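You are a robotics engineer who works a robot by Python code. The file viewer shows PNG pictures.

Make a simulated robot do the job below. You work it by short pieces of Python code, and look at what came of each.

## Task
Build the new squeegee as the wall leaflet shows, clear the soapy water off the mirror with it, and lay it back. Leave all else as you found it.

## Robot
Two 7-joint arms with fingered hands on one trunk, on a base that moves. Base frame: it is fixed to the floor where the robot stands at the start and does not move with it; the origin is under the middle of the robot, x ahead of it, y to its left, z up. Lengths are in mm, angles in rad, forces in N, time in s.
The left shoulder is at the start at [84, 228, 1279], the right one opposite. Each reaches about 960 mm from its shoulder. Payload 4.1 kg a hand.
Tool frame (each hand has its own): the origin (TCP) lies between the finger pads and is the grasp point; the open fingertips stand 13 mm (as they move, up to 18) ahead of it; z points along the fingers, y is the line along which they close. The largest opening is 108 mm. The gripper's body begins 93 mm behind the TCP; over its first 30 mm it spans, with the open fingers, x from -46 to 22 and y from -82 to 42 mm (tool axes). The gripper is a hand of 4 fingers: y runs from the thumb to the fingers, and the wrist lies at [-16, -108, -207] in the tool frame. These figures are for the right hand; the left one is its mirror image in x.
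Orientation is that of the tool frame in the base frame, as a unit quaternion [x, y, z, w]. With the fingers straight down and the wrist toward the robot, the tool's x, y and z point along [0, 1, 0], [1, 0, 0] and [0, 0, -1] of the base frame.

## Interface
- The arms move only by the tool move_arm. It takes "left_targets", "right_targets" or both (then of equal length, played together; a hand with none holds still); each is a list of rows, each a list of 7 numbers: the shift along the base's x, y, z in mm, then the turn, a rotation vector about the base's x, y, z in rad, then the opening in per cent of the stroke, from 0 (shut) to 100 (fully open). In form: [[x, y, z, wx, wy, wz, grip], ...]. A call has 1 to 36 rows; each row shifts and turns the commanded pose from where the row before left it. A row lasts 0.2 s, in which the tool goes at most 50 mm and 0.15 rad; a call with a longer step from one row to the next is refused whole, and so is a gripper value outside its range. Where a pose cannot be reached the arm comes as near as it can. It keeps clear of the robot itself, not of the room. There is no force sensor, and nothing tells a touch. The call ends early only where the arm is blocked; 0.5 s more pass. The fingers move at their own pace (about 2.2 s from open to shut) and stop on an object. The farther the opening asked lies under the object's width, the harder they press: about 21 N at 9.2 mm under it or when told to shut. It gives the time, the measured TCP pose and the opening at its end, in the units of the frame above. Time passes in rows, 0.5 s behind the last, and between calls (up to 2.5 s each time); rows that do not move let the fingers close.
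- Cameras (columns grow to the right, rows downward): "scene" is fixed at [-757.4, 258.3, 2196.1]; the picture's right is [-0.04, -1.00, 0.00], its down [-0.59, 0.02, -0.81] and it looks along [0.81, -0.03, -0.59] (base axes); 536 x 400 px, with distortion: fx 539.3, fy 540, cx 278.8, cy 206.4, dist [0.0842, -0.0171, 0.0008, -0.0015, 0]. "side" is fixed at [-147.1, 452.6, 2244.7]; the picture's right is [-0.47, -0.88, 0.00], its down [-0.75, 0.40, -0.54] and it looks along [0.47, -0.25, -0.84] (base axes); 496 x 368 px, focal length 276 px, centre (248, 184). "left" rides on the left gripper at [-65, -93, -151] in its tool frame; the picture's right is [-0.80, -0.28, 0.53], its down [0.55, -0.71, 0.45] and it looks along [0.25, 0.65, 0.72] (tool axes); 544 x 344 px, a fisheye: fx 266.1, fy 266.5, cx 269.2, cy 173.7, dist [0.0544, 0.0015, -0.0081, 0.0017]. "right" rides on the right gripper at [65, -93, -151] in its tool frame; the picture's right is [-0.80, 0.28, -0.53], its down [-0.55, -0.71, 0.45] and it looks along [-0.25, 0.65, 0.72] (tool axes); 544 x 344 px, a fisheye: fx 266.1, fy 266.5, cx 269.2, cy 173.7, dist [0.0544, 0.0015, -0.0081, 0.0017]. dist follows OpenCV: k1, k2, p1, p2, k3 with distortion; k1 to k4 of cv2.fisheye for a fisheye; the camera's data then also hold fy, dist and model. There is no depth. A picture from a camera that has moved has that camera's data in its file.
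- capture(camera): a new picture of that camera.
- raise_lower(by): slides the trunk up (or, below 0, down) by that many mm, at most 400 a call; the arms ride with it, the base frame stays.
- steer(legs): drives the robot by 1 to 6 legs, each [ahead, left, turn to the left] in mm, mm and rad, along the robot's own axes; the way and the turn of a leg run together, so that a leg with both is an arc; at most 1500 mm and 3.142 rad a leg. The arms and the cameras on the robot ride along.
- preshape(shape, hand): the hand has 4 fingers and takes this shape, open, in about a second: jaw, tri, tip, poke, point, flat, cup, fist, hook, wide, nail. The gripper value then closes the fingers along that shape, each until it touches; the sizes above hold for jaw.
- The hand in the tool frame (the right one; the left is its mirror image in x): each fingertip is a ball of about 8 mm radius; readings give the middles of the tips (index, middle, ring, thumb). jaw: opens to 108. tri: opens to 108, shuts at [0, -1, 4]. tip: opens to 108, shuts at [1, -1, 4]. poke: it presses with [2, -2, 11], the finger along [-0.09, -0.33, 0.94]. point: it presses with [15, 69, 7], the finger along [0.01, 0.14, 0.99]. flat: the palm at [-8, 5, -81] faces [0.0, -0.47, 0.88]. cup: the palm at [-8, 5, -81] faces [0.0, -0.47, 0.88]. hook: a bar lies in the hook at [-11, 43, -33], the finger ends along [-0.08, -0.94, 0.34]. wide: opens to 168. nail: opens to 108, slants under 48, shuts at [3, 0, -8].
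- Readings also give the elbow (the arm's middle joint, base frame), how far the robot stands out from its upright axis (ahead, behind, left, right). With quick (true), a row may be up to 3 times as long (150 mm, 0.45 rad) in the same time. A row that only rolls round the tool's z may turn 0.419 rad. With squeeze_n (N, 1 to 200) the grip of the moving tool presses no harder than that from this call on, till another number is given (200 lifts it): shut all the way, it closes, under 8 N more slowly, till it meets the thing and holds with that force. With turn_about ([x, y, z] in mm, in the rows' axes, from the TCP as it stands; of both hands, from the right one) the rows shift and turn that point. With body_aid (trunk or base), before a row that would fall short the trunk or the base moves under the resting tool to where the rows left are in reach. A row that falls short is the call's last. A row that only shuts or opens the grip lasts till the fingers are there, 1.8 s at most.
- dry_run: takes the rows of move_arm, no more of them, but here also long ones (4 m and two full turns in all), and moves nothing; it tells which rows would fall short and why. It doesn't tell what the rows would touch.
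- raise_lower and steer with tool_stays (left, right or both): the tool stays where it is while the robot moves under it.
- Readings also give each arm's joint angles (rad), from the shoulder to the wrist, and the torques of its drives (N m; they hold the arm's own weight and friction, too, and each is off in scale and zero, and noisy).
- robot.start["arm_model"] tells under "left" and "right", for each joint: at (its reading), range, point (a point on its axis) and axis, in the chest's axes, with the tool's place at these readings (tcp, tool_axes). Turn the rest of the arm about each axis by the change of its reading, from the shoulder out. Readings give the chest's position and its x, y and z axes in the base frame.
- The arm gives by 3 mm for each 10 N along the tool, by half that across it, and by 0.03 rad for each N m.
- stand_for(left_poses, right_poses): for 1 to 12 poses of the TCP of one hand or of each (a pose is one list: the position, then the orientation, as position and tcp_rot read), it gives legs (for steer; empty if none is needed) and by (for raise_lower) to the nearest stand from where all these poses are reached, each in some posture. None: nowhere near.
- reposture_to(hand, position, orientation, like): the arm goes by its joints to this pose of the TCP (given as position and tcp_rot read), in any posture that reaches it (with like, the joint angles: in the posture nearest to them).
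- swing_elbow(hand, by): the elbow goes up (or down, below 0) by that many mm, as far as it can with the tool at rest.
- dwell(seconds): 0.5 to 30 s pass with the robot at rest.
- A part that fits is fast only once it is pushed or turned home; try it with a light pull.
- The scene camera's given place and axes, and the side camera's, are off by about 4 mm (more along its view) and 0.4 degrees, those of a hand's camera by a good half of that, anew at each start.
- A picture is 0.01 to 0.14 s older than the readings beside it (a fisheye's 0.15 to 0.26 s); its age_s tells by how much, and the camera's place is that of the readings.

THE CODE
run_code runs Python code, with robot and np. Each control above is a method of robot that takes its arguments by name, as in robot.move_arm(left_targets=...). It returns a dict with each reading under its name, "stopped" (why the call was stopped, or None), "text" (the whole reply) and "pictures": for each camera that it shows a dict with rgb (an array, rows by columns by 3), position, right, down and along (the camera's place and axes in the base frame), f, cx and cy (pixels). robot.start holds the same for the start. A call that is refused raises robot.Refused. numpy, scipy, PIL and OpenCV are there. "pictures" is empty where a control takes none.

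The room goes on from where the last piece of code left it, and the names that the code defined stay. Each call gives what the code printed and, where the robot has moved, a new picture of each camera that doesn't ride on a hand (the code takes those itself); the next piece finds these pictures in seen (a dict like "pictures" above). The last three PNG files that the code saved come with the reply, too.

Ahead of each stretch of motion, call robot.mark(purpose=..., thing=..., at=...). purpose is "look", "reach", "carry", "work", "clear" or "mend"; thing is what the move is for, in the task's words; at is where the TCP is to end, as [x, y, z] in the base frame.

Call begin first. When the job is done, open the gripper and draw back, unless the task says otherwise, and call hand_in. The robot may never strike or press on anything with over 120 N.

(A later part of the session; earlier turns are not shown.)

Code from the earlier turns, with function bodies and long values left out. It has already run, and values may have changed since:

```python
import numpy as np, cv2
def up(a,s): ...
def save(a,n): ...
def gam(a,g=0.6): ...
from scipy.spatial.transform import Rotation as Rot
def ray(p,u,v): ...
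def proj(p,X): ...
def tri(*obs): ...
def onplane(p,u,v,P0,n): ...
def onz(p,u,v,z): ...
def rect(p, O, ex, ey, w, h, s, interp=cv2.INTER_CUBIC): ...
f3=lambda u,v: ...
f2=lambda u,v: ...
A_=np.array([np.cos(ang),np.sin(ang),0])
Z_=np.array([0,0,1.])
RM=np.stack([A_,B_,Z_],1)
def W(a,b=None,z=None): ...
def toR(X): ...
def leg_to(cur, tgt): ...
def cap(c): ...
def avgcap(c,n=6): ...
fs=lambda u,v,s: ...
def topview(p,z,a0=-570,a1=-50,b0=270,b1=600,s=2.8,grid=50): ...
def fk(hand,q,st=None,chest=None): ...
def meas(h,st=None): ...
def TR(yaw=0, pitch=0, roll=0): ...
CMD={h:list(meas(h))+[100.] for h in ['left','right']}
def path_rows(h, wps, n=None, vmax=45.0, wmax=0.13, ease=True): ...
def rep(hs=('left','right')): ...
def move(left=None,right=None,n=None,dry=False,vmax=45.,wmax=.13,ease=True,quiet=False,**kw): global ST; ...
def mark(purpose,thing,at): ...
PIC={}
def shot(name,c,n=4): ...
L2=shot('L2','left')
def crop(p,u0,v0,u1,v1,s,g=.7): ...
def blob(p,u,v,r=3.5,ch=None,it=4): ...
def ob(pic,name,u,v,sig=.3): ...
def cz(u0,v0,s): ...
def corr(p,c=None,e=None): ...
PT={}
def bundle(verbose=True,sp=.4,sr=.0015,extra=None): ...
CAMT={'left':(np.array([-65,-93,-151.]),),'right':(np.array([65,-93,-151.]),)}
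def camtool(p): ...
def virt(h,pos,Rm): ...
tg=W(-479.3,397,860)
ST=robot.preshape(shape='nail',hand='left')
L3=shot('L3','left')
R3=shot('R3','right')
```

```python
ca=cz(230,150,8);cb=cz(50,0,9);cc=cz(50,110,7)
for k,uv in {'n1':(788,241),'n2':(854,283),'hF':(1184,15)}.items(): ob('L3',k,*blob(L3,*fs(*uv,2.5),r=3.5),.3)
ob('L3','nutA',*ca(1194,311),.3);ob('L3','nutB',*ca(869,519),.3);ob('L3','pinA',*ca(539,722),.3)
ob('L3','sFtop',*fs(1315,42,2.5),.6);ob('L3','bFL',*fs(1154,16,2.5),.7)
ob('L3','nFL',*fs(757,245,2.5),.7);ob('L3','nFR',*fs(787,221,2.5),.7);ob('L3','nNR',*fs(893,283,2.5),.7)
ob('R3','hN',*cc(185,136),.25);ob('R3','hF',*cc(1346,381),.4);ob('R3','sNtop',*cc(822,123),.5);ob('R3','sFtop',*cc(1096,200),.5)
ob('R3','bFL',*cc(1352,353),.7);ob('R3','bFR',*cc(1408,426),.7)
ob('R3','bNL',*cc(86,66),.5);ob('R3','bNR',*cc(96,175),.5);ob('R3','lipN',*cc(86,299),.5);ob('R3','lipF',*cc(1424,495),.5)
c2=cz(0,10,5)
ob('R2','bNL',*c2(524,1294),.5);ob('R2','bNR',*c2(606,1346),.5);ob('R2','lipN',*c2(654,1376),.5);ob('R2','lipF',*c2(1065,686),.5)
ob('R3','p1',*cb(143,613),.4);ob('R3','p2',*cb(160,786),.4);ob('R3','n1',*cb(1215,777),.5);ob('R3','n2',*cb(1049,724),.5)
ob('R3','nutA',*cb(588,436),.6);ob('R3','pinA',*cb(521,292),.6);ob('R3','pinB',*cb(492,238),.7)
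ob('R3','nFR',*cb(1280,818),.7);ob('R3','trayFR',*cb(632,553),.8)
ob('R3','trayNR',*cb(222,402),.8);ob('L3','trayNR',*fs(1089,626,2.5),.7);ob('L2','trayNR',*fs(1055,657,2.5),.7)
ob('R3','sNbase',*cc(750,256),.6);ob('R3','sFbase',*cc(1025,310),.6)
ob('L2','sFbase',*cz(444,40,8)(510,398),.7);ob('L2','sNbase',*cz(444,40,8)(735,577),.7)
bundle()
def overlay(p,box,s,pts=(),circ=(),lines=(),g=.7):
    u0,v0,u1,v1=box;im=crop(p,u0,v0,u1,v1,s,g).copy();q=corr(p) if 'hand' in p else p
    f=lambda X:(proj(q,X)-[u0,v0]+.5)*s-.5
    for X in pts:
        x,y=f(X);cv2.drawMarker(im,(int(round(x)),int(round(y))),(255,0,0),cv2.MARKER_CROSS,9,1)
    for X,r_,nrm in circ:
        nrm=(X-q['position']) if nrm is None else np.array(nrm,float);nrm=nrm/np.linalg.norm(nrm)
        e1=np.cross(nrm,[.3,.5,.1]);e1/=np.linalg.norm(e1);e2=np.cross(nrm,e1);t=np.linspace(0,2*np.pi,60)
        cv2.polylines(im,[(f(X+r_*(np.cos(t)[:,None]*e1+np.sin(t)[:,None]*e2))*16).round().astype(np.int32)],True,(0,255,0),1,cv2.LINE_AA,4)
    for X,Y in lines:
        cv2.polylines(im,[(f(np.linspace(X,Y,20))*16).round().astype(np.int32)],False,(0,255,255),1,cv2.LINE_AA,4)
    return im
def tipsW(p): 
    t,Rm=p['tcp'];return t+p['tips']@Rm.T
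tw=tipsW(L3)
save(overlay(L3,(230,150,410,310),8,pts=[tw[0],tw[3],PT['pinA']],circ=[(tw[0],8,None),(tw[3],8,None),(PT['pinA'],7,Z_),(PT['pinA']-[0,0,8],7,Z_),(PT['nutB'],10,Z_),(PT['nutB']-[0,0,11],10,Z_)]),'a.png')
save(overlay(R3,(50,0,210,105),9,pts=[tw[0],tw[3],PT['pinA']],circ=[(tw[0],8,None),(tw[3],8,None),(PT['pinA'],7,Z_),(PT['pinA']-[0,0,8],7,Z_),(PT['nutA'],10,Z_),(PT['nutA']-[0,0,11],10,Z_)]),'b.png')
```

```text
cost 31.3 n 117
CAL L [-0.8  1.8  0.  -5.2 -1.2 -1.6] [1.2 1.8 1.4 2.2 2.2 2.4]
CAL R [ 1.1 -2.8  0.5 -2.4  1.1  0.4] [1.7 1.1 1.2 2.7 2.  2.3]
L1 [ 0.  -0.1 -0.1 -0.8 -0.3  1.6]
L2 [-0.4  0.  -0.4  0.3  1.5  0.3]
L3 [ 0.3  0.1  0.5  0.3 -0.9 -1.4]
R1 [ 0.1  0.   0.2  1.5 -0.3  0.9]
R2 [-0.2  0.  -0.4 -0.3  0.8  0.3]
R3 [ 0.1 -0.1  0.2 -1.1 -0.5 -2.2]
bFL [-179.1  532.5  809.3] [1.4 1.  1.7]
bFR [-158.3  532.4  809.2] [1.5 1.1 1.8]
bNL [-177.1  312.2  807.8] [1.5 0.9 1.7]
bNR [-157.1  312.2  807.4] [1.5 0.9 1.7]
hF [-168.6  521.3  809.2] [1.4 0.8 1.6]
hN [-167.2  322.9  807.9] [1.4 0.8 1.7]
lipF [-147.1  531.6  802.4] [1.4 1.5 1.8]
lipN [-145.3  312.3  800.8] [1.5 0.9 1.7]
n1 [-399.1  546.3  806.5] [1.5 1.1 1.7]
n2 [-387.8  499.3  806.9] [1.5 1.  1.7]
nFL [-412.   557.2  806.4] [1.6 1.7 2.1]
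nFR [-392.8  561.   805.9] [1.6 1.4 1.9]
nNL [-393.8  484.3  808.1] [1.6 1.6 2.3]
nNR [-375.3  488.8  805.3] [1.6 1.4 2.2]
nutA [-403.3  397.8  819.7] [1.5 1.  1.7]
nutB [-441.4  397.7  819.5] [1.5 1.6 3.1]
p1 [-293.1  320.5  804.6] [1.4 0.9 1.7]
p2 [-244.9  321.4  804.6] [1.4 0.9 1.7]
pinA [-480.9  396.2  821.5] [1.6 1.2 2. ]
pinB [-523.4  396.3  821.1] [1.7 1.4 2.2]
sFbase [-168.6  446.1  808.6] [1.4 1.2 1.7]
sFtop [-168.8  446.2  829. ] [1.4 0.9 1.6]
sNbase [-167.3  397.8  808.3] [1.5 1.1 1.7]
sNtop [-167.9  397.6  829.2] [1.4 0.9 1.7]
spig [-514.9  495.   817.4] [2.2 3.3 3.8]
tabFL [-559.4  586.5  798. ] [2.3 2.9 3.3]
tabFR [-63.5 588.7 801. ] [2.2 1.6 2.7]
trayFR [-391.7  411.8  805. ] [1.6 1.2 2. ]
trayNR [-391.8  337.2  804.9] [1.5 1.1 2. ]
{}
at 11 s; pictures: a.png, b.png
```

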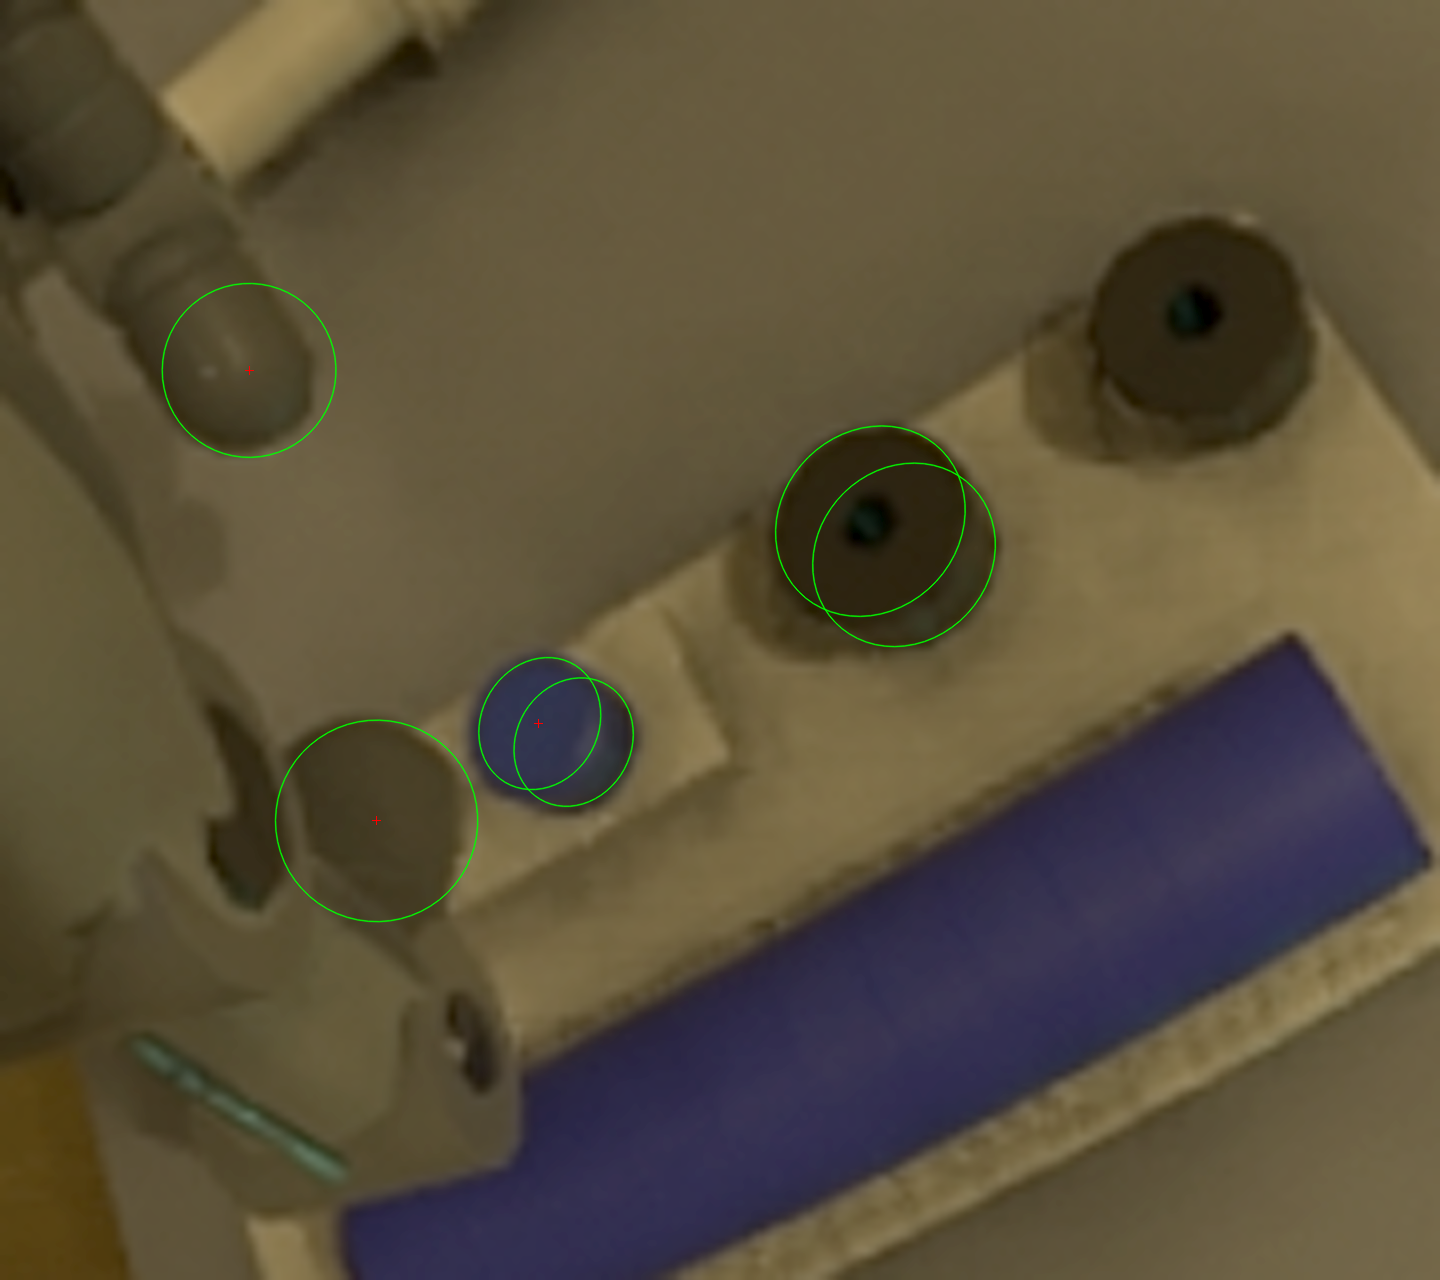

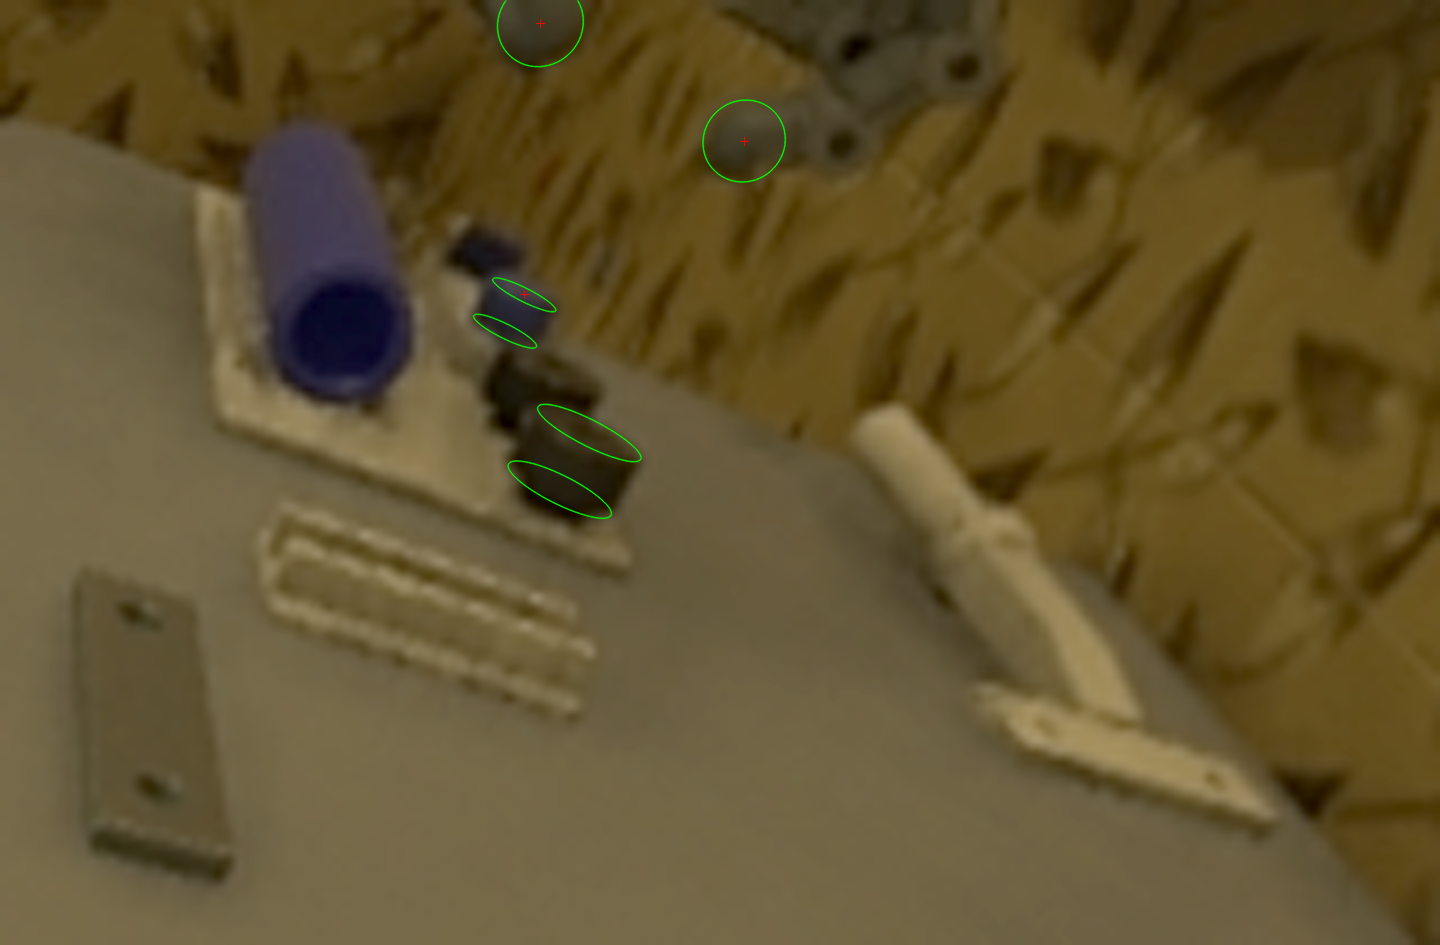

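```python
q=corr(L3);q3=corr(R3);q2=corr(L2)
ca=cz(230,150,8);cb=cz(50,0,9);c2=cz(270,110,6)
for z in (811,813.5):
    print(z,toR(onz(q,*ca(660,608),z)),toR(onz(q,*ca(728,757),z)),toR(onz(q,*ca(460,905),z)),toR(onz(q,*ca(420,720),z)))
print('block corner',[ (toR(x),e) for x,e in [tri((q,*ca(728,757)),(q2,*c2(420,884))),tri((q,*ca(660,608)),(q2,*c2(390,805)))]])
print('grip mouth',toR(onplane(q3,*cb(345,330),W(-414,0,0),A_)))
for uv in [(1292,632),(1432,857),(343,1213)]:
    print(toR(onz(q,*ca(*uv),817)))
print('gap right end',toR(onz(q,*fs(683,762,2.5),817)),toR(onz(q,*fs(718,801,2.5),817)))
G0=W(-414,355,817);G1=W(-520,355,817)
save(overlay(L3,(250,200,450,344),7,circ=[(G0,12,A_),(G1,12,A_)]),'a.png')
save(overlay(R3,(50,0,150,80),12,circ=[(G0,12,A_),(G1,12,A_)]),'b.png')
```

```text
811 [-466.9  405.7  811. ] [-466.8  386.8  811. ] [-500.4  387.   811. ] [-497.4  408.9  811. ]
813.5 [-466.2  404.5  813.5] [-466.1  385.8  813.5] [-499.3  385.9  813.5] [-496.3  407.6  813.5]
block corner [(array([-469.3,  391. ,  801. ]), [0.0, 0.0]), (array([-464.5,  401.4,  819.6]), [0.2, 0.2])]
grip mouth [-414.   353.8  817.3]
[-411.8  365.9  817. ]
[-411.4  341.3  817. ]
[-521.8  359.9  817. ]
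gap right end [-522.3  357.2  817. ] [-514.7  340.6  817. ]
at 11 s; pictures: a.png, b.png
```

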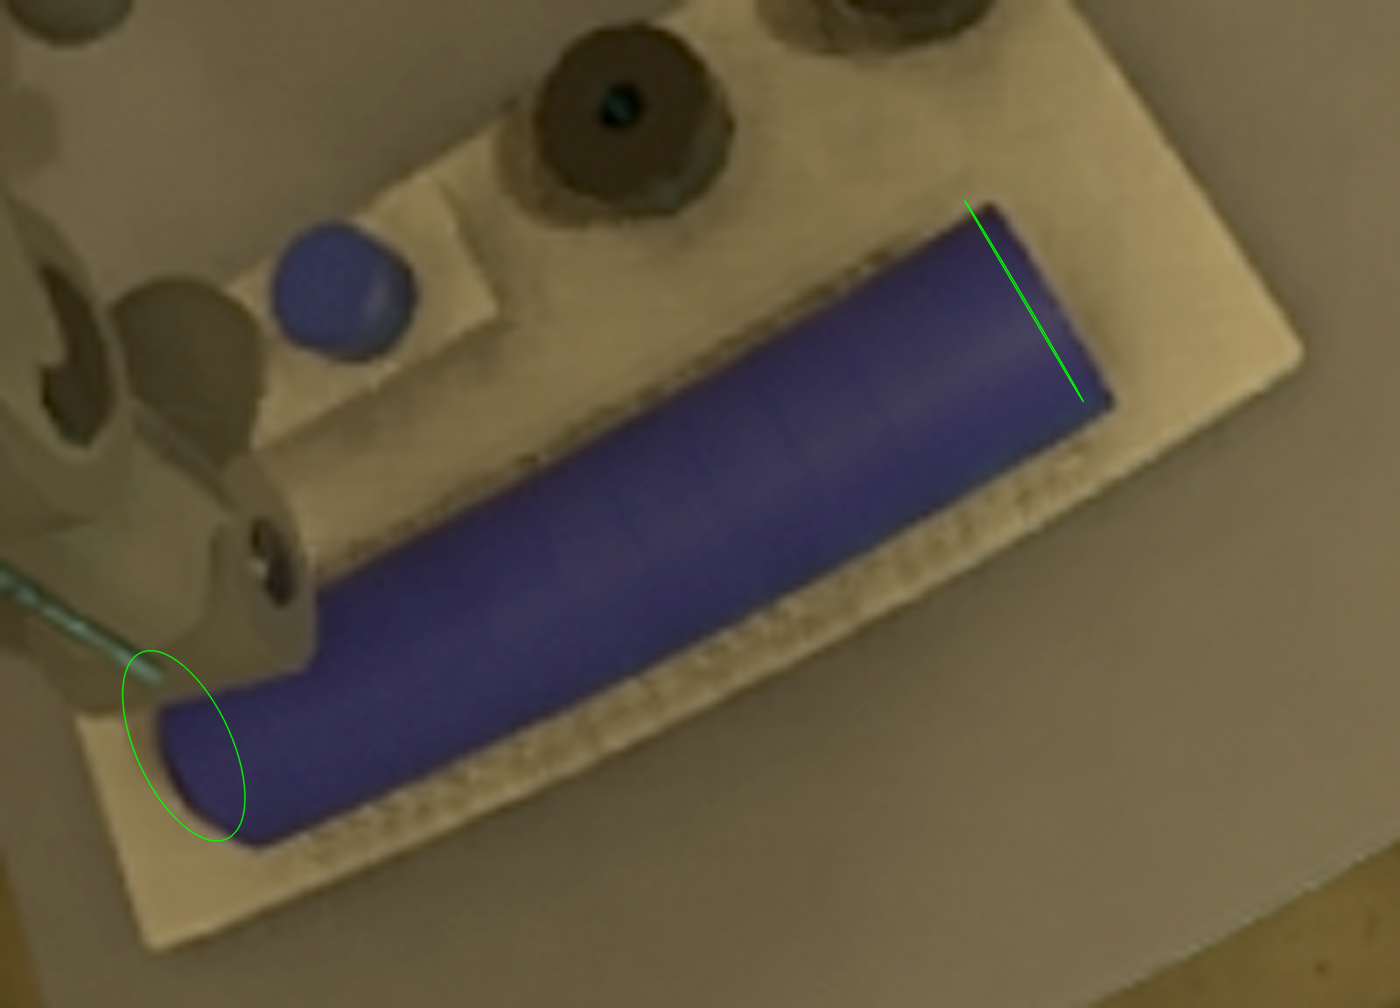

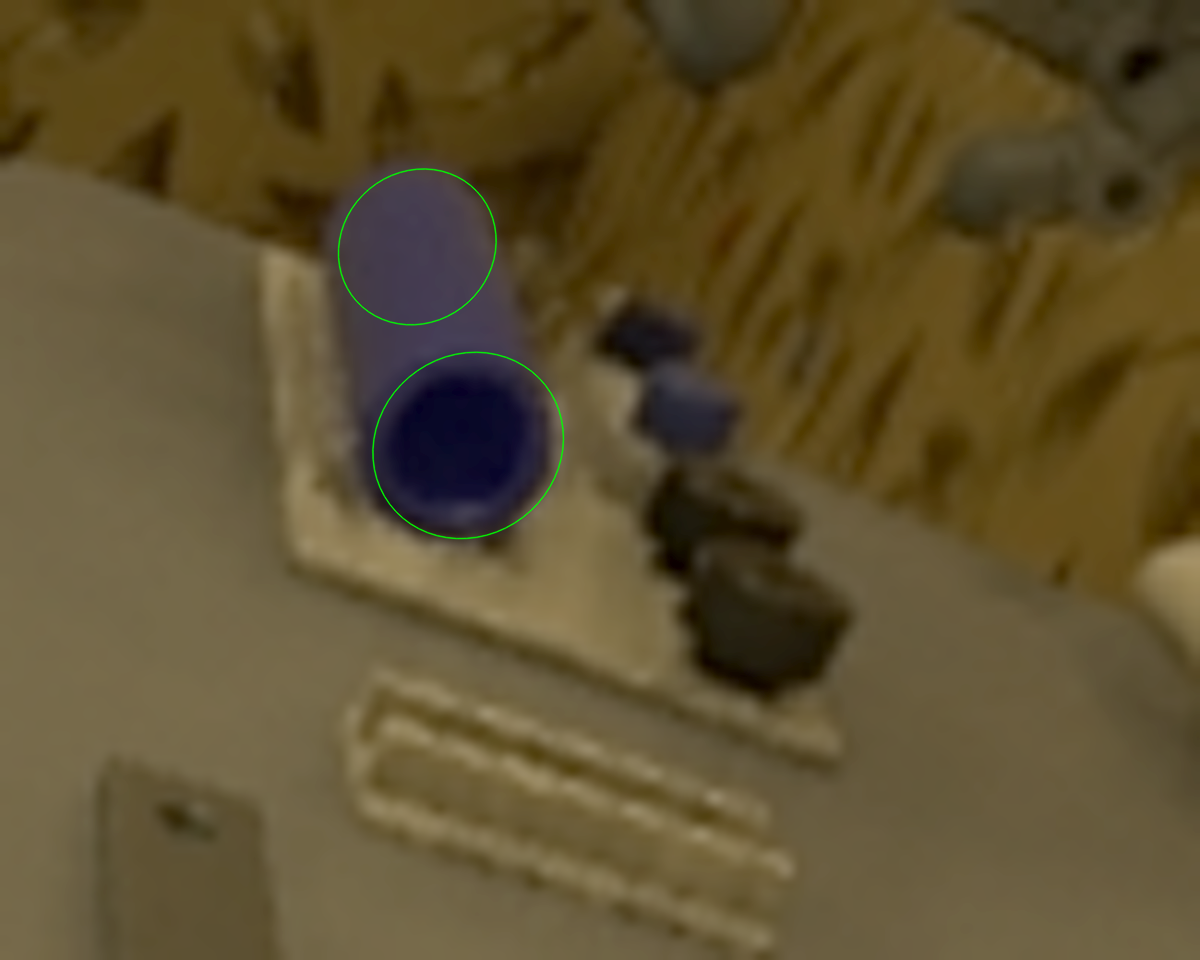

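```python
ST=robot.preshape(shape='tip',hand='left')
r=move([(W(-480.6,396.8,844),TR(0),21)],n=9)
L4=shot('L4','left');R4=shot('R4','right')
def show2(pl,pr,Xc,sl=9,sr=12,wl=80,wr=60,circ=(),pts=(),lines=(),name='a.png',tips=True):
    ims=[]
    for p,s,w in ((pl,sl,wl),(pr,sr,wr)):
        if p is None: continue
        uv=proj(corr(p),Xc);u0=int(np.clip(uv[0]-w/2,0,544-w));v0=int(np.clip(uv[1]-w/2,0,344-w))
        c=list(circ)
        if tips: tw=tipsW(pl);c+=[(tw[0],7.5,None),(tw[3],7.5,None)]
        ims.append(overlay(p,(u0,v0,u0+w,v0+w),s,pts=pts,circ=c,lines=lines));print('box',p['hand'],(u0,v0,s))
    H=max(i.shape[0] for i in ims)
    save(np.hstack([np.pad(i,((0,H-i.shape[0]),(0,0),(0,0))) for i in ims]),name)
show2(L4,R4,PT['pinA']+[0,0,10],circ=[(PT['pinA'],7.3,Z_)])
print(toR(tipsW(L4)))
```

```text
rows 9 clock 15.7
left pos [-481.4  396.5  843.9] err [-0.8 -0.3 -0.1] rot err mrad [-2.  -0.4 -1.5] gap 20.2 elbow [-765.1  241.9 1257. ] q [1.396, 0.965, -2.15, 2.176, 0.216, -1.058, 2.161]
   tips [[-0.8, 17.4, 3.3], [9.6, -3.9, -50.1], [27.0, -6.7, -59.8], [1.9, -19.5, 3.6]] tq [19.13, 6.24, 6.72, 1.68, -0.92, -0.27, 0.07]
box left (244, 190, 9)
box right (80, 0, 12)
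[[-480.6  413.9  840.6]
 [-491.   392.7  894. ]
 [-508.4  389.9  903.7]
 [-483.3  377.   840.3]]
at 16 s; pictures: scene, side, a.png
```

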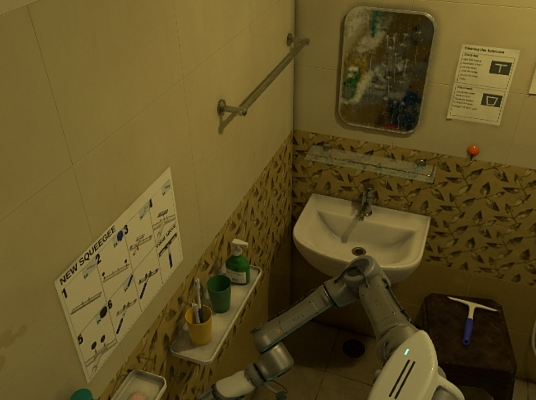

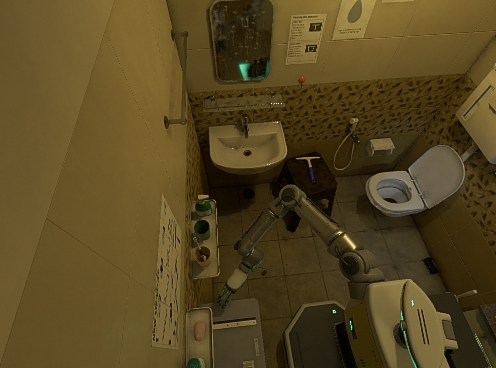

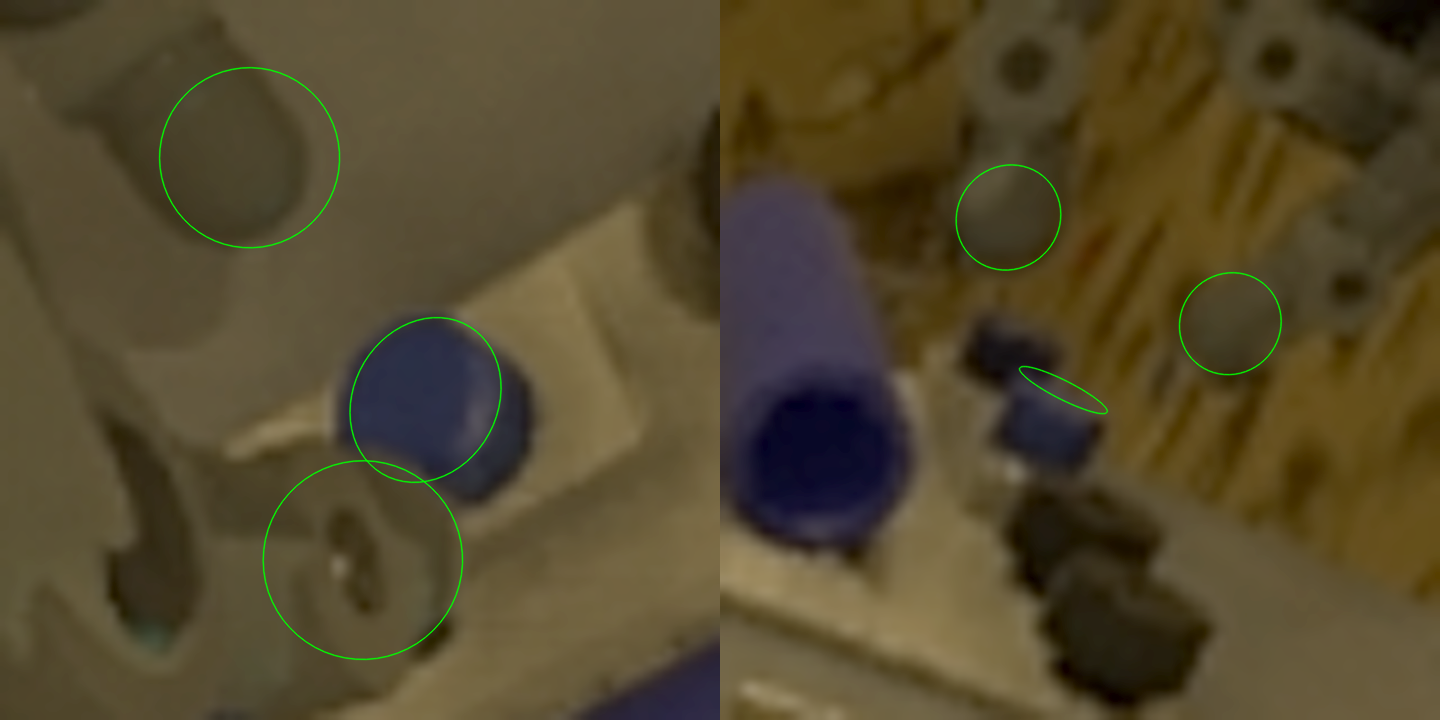

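```python
for k in ['L1','L2','L3','L4','R1','R2','R3','R4']:
    t,M=camtool(PIC[k]);h=PIC[k]['hand']
    print(k,t,1000*Rot.from_matrix(M@CAMT[h][1].T).as_rotvec(),toR(PIC[k]['position']))
r=robot.capture(camera='left');print(r['text']);print(r.keys())
for k,uv in {'n1':None,'n2':None,'nutA':None,'nutB':None,'hF':None}.items():
    uv=proj(corr(L4),PT[k]);print(k,uv)
save(up(gam(L4['rgb']),2.5),'a.png')
```

```text
L1 [ -64.1  -92.4 -152.3] [-1.4 -0.3 -0.9] [-373.1  302.8 1477. ]
L2 [ -66.   -92.  -152.4] [1.4 0.3 0.9] [-405.1  292.9 1103.5]
L3 [ -65.6  -92.5 -152.2] [ 1.   0.2 -1.5] [-414.   304.2 1012. ]
L4 [ -65.4  -91.9 -151.8] [-0.8  2.1  0.4] [-416.2  304.8  995.9]
R1 [  64.7  -93.  -152.6] [ 1.  -0.2  0.5] [ -44.9  222.7 1501.1]
R2 [  64.3  -93.3 -153.5] [-1.   0.2 -0.5] [-153.   276.6 1106.2]
R3 [  64.4  -93.8 -151.4] [-3.6 -0.8  2.8] [ 17.6 267.2 915.2]
R4 [  64.2  -93.7 -151.6] [-1.8  0.1  0.3] [ 17.6 267.2 915. ]
taken
dict_keys(['stopped', 'text', 'taken', 'pictures'])
n1 [311.1  85.9]
n2 [338.8 101.7]
nutA [378.  178.1]
nutB [334.6 206.4]
hF [474.1  -7.2]
at 16 s; pictures: a.png
```

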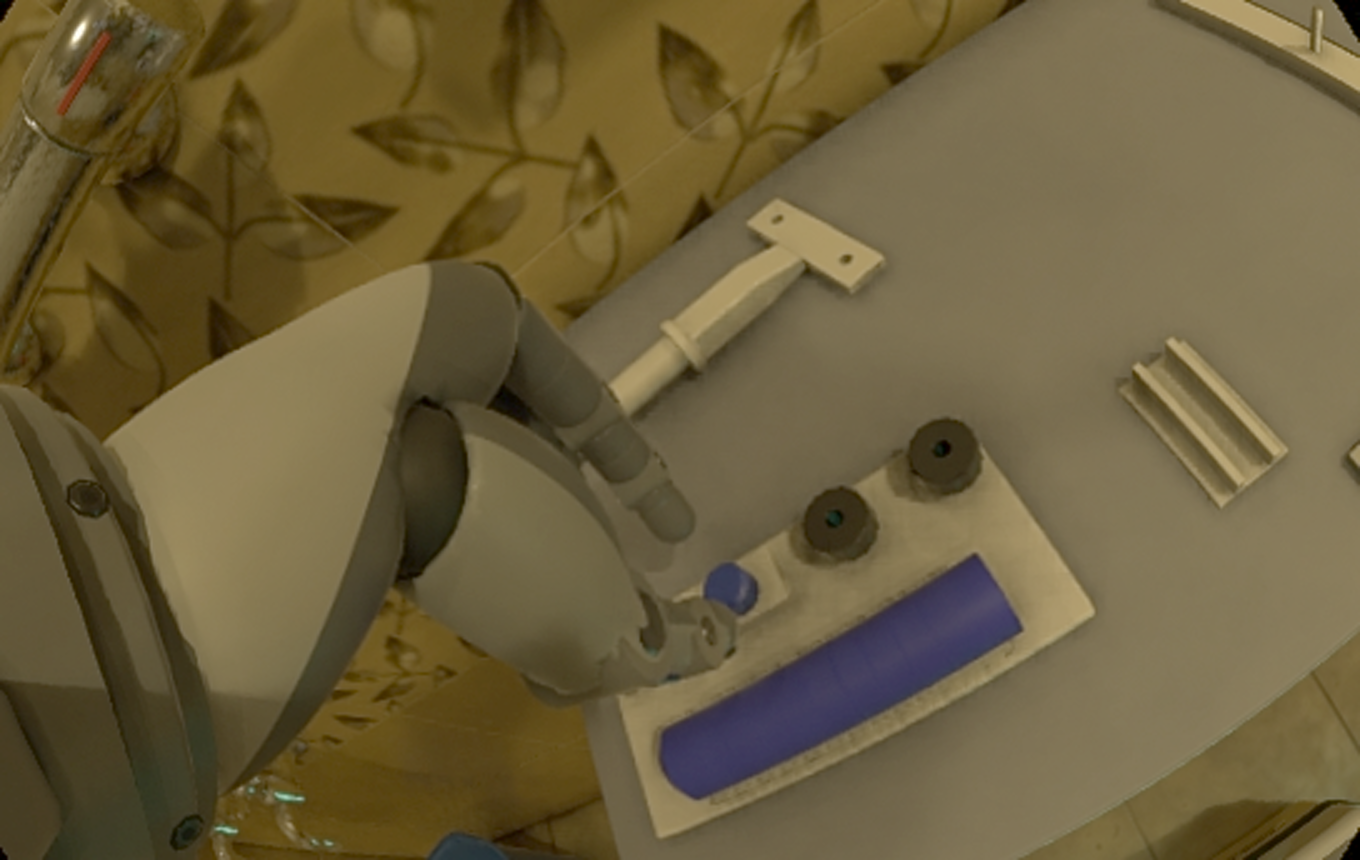

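```python
def rel(h,d): return CMD[h][0]+W(d)
def grip(h,g,n=1,**kw):
    global ST
    ST=robot.move_arm(**{h+'_targets':[[0,0,0,0,0,0,float(g)]]*n},**kw);CMD[h][2]=g
    if ST['stopped']: print('STOPPED',ST['stopped'])
    rep([h])
move([(rel('left',[1.1,0.7,-21.5]),None,21)],vmax=9)
L5=shot('L5','left',2);R5=shot('R5','right',2)
show2(L5,R5,PT['pinA'],circ=[(PT['pinA'],7.3,Z_)],name='a.png')
print(toR(tipsW(L5)))
```

```text
rows 3 clock 16.8
left pos [-478.6  397.2  822.4] err [ 0.9 -0.3 -0.1] rot err mrad [-2.  -0.4 -1.5] gap 20.2 elbow [-760.4  250.5 1240.1] q [1.347, 0.937, -2.14, 2.131, 0.187, -1.054, 2.168]
   tips [[-0.8, 17.4, 3.3], [9.6, -3.9, -50.1], [27.0, -6.7, -59.8], [1.9, -19.5, 3.6]] tq [18.49, 6.26, 6.55, 1.49, -0.97, -0.21, 0.03]
box left (234, 186, 9)
box right (77, 2, 12)
[[-477.7  414.6  819.1]
 [-488.2  393.4  872.5]
 [-505.6  390.7  882.2]
 [-480.5  377.7  818.8]]
at 17 s; pictures: scene, side, a.png
```

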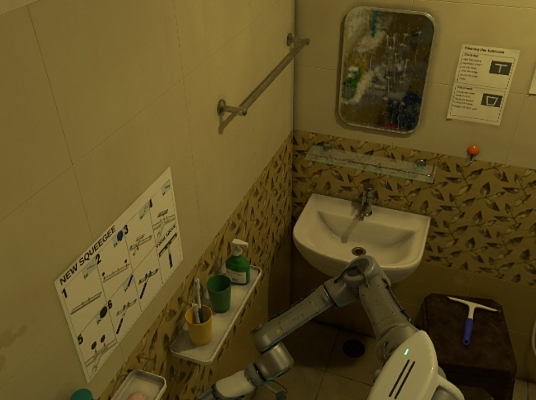

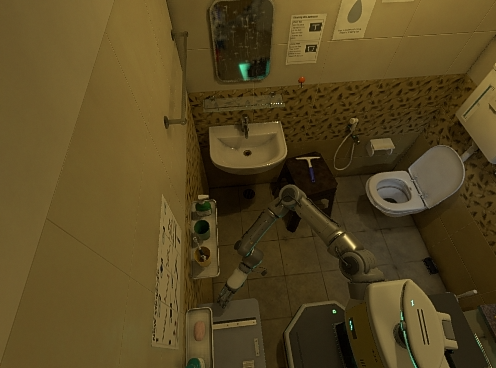

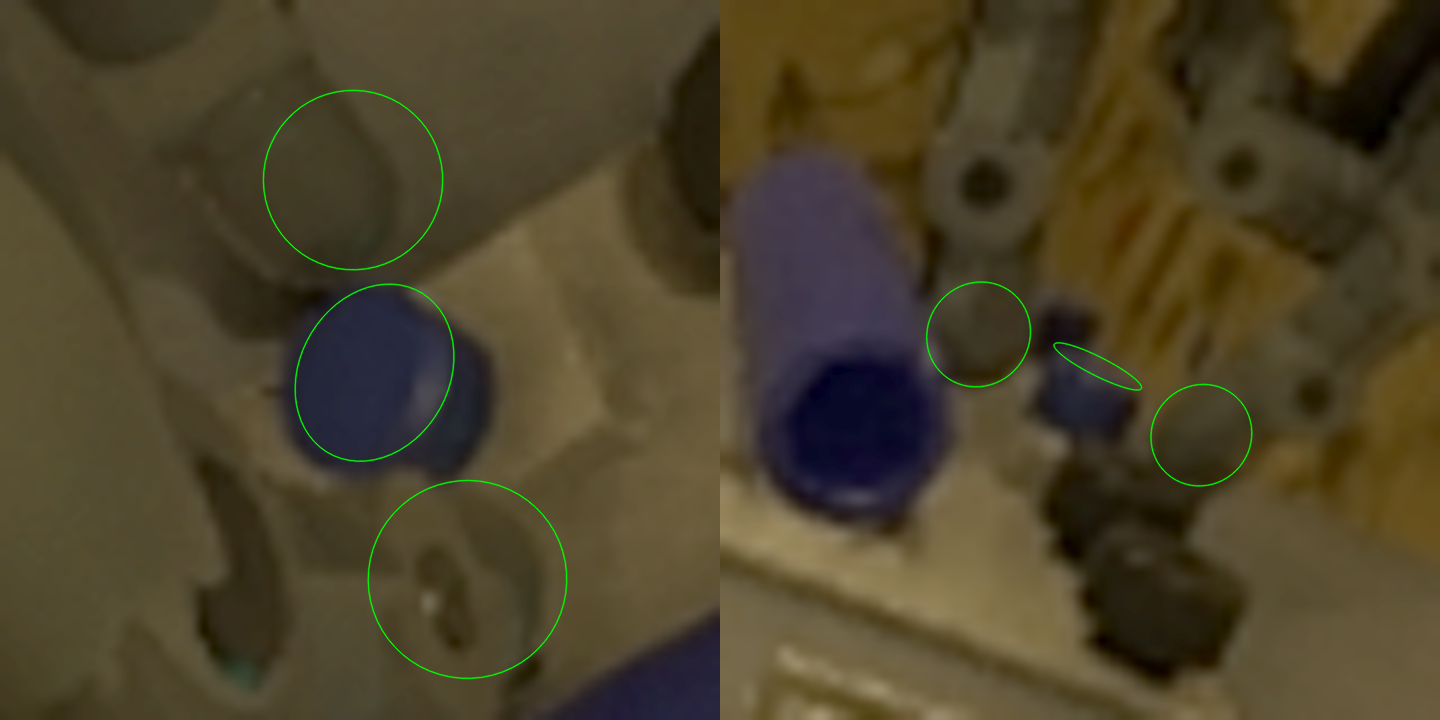

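```python
grip('left',0,squeeze_n=8)
L6=shot('L6','left',2);R6=shot('R6','right',2)
show2(L6,R6,PT['pinA'],name='a.png',tips=False)
if 9<ST['left_finger_gap']<17:
    mark('carry','first blue pin',PT['hN']+[0,0,12])
    move([(rel('left',[0,0,24]),None,0)],vmax=8)
    L7=shot('L7','left',2);R7=shot('R7','right',2)
    show2(L7,R7,PT['pinA']+[0,0,24],name='b.png',tips=False)
```

```text
left pos [-478.9  397.   822.5] err [ 0.6 -0.5  0. ] rot err mrad [-2.  -0.4 -1.5] gap 12.6 elbow [-763.7  242.8 1238.3] q [1.347, 0.937, -2.14, 2.131, 0.187, -1.054, 2.168]
   tips [[-0.5, 12.8, 3.9], [9.4, -4.6, -56.7], [26.9, -7.5, -65.9], [0.1, -13.6, 2.5]] tq [19.29, 5.88, 6.72, 1.36, -0.91, -0.33, 0.08]
box left (235, 186, 9)
box right (78, 2, 12)
rows 3 clock 19.2
left pos [-480.5  396.9  845.1] err [-1.  -0.6 -1.4] rot err mrad [-1.6 -2.3 -1.5] gap 7.6 elbow [-763.5  244.5 1258.8] q [1.401, 0.967, -2.147, 2.182, 0.223, -1.059, 2.157]
   tips [[-0.9, 9.7, 3.6], [10.3, -5.0, -56.7], [26.9, -6.9, -64.2], [-1.1, -8.6, 2.5]] tq [19.25, 5.34, 6.62, 1.26, -0.81, -0.21, 0.04]
box left (234, 185, 9)
box right (84, 0, 12)
at 20 s; pictures: scene, side, a.png, b.png
```

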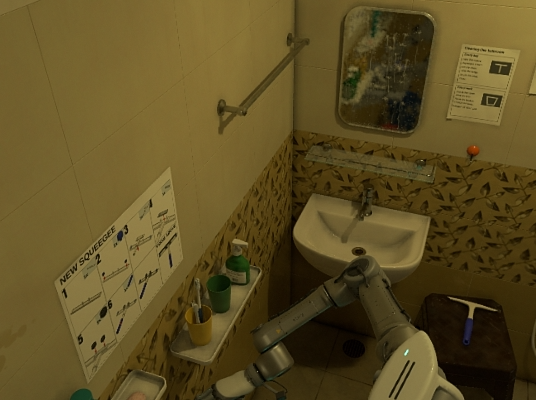

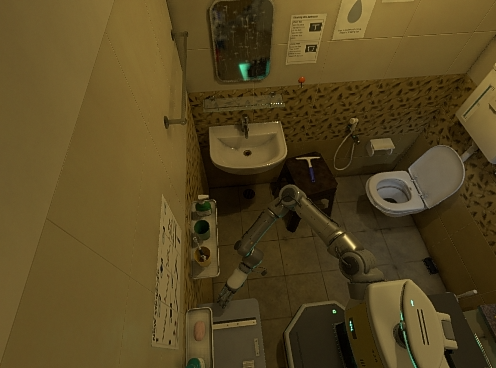

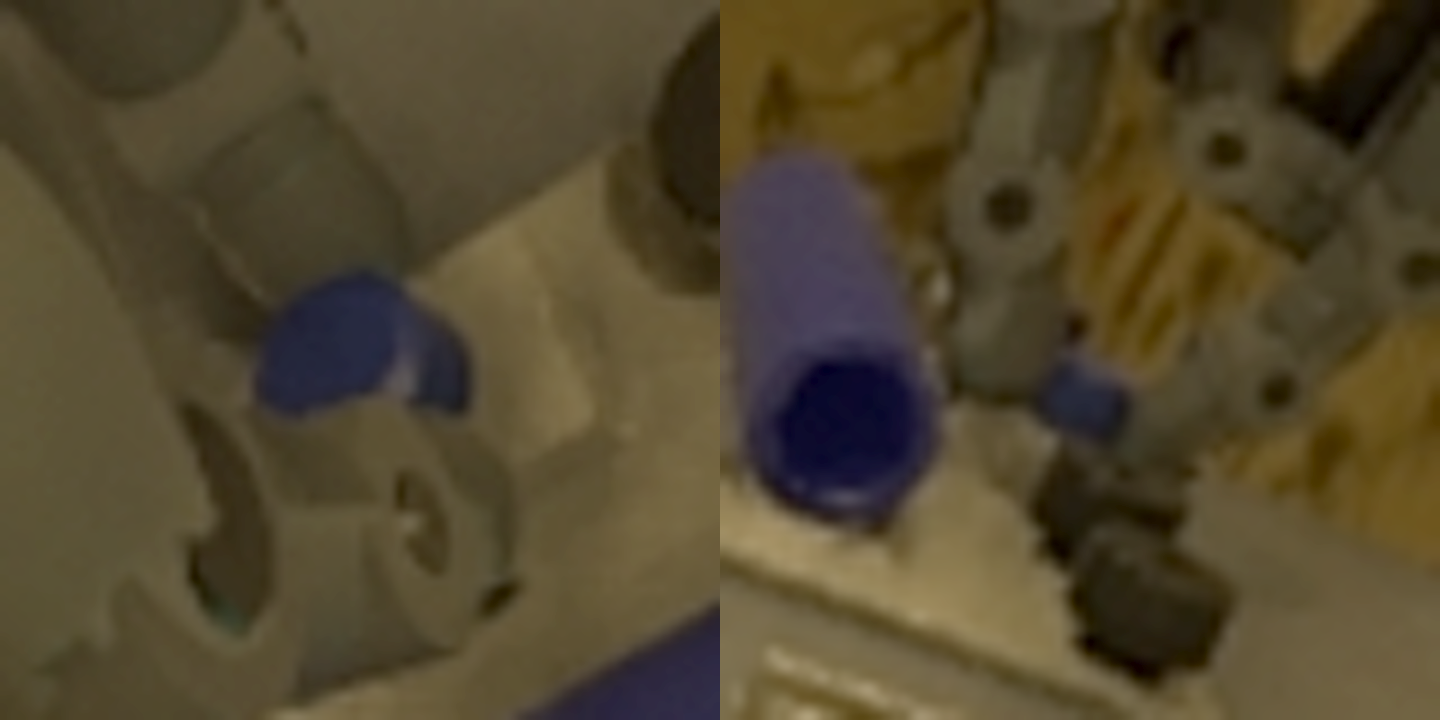

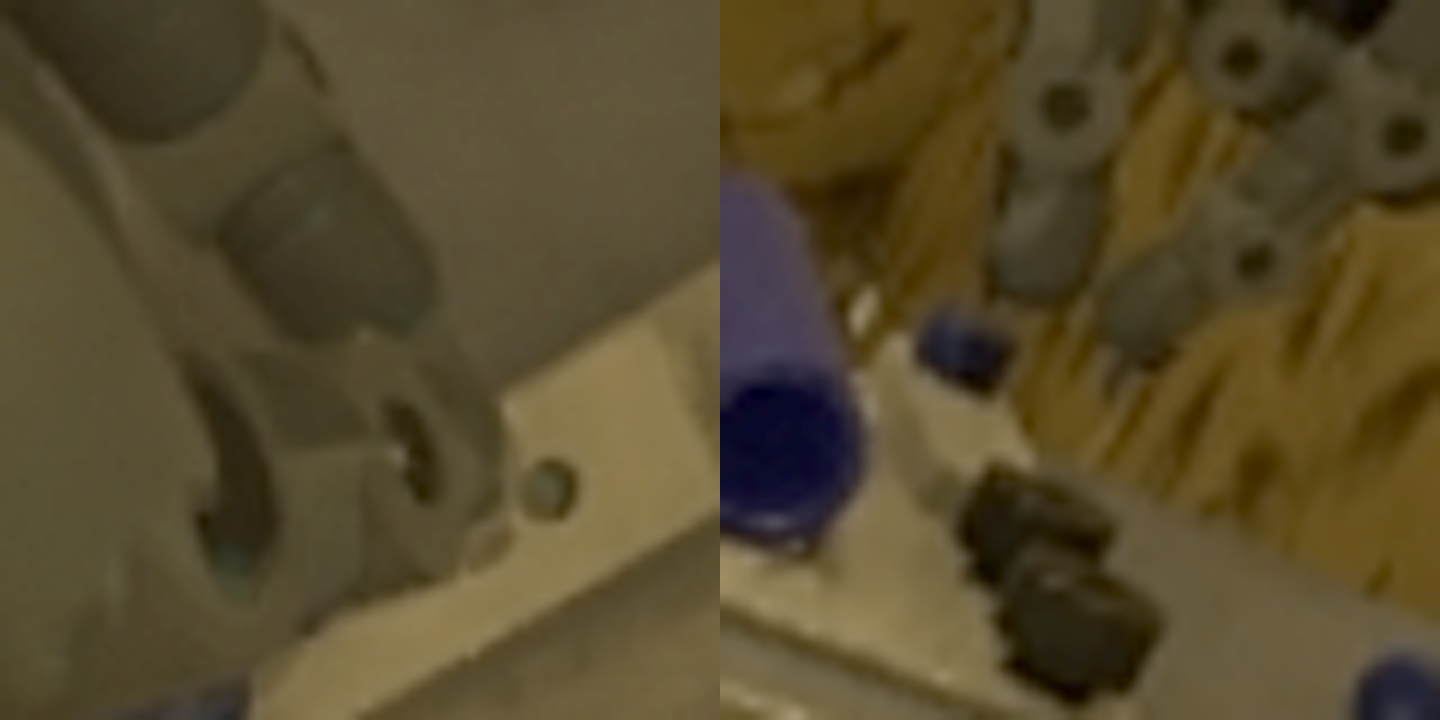

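```python
L8=shot('L8','left');R8=shot('R8','right')
save(up(gam(L8['rgb']),2.5),'a.png');save(crop(R8,20,0,300,200,5),'b.png')
save(crop(R7,20,0,300,200,5),'c.png')
```

```text
at 20 s; pictures: a.png, b.png, c.png
```

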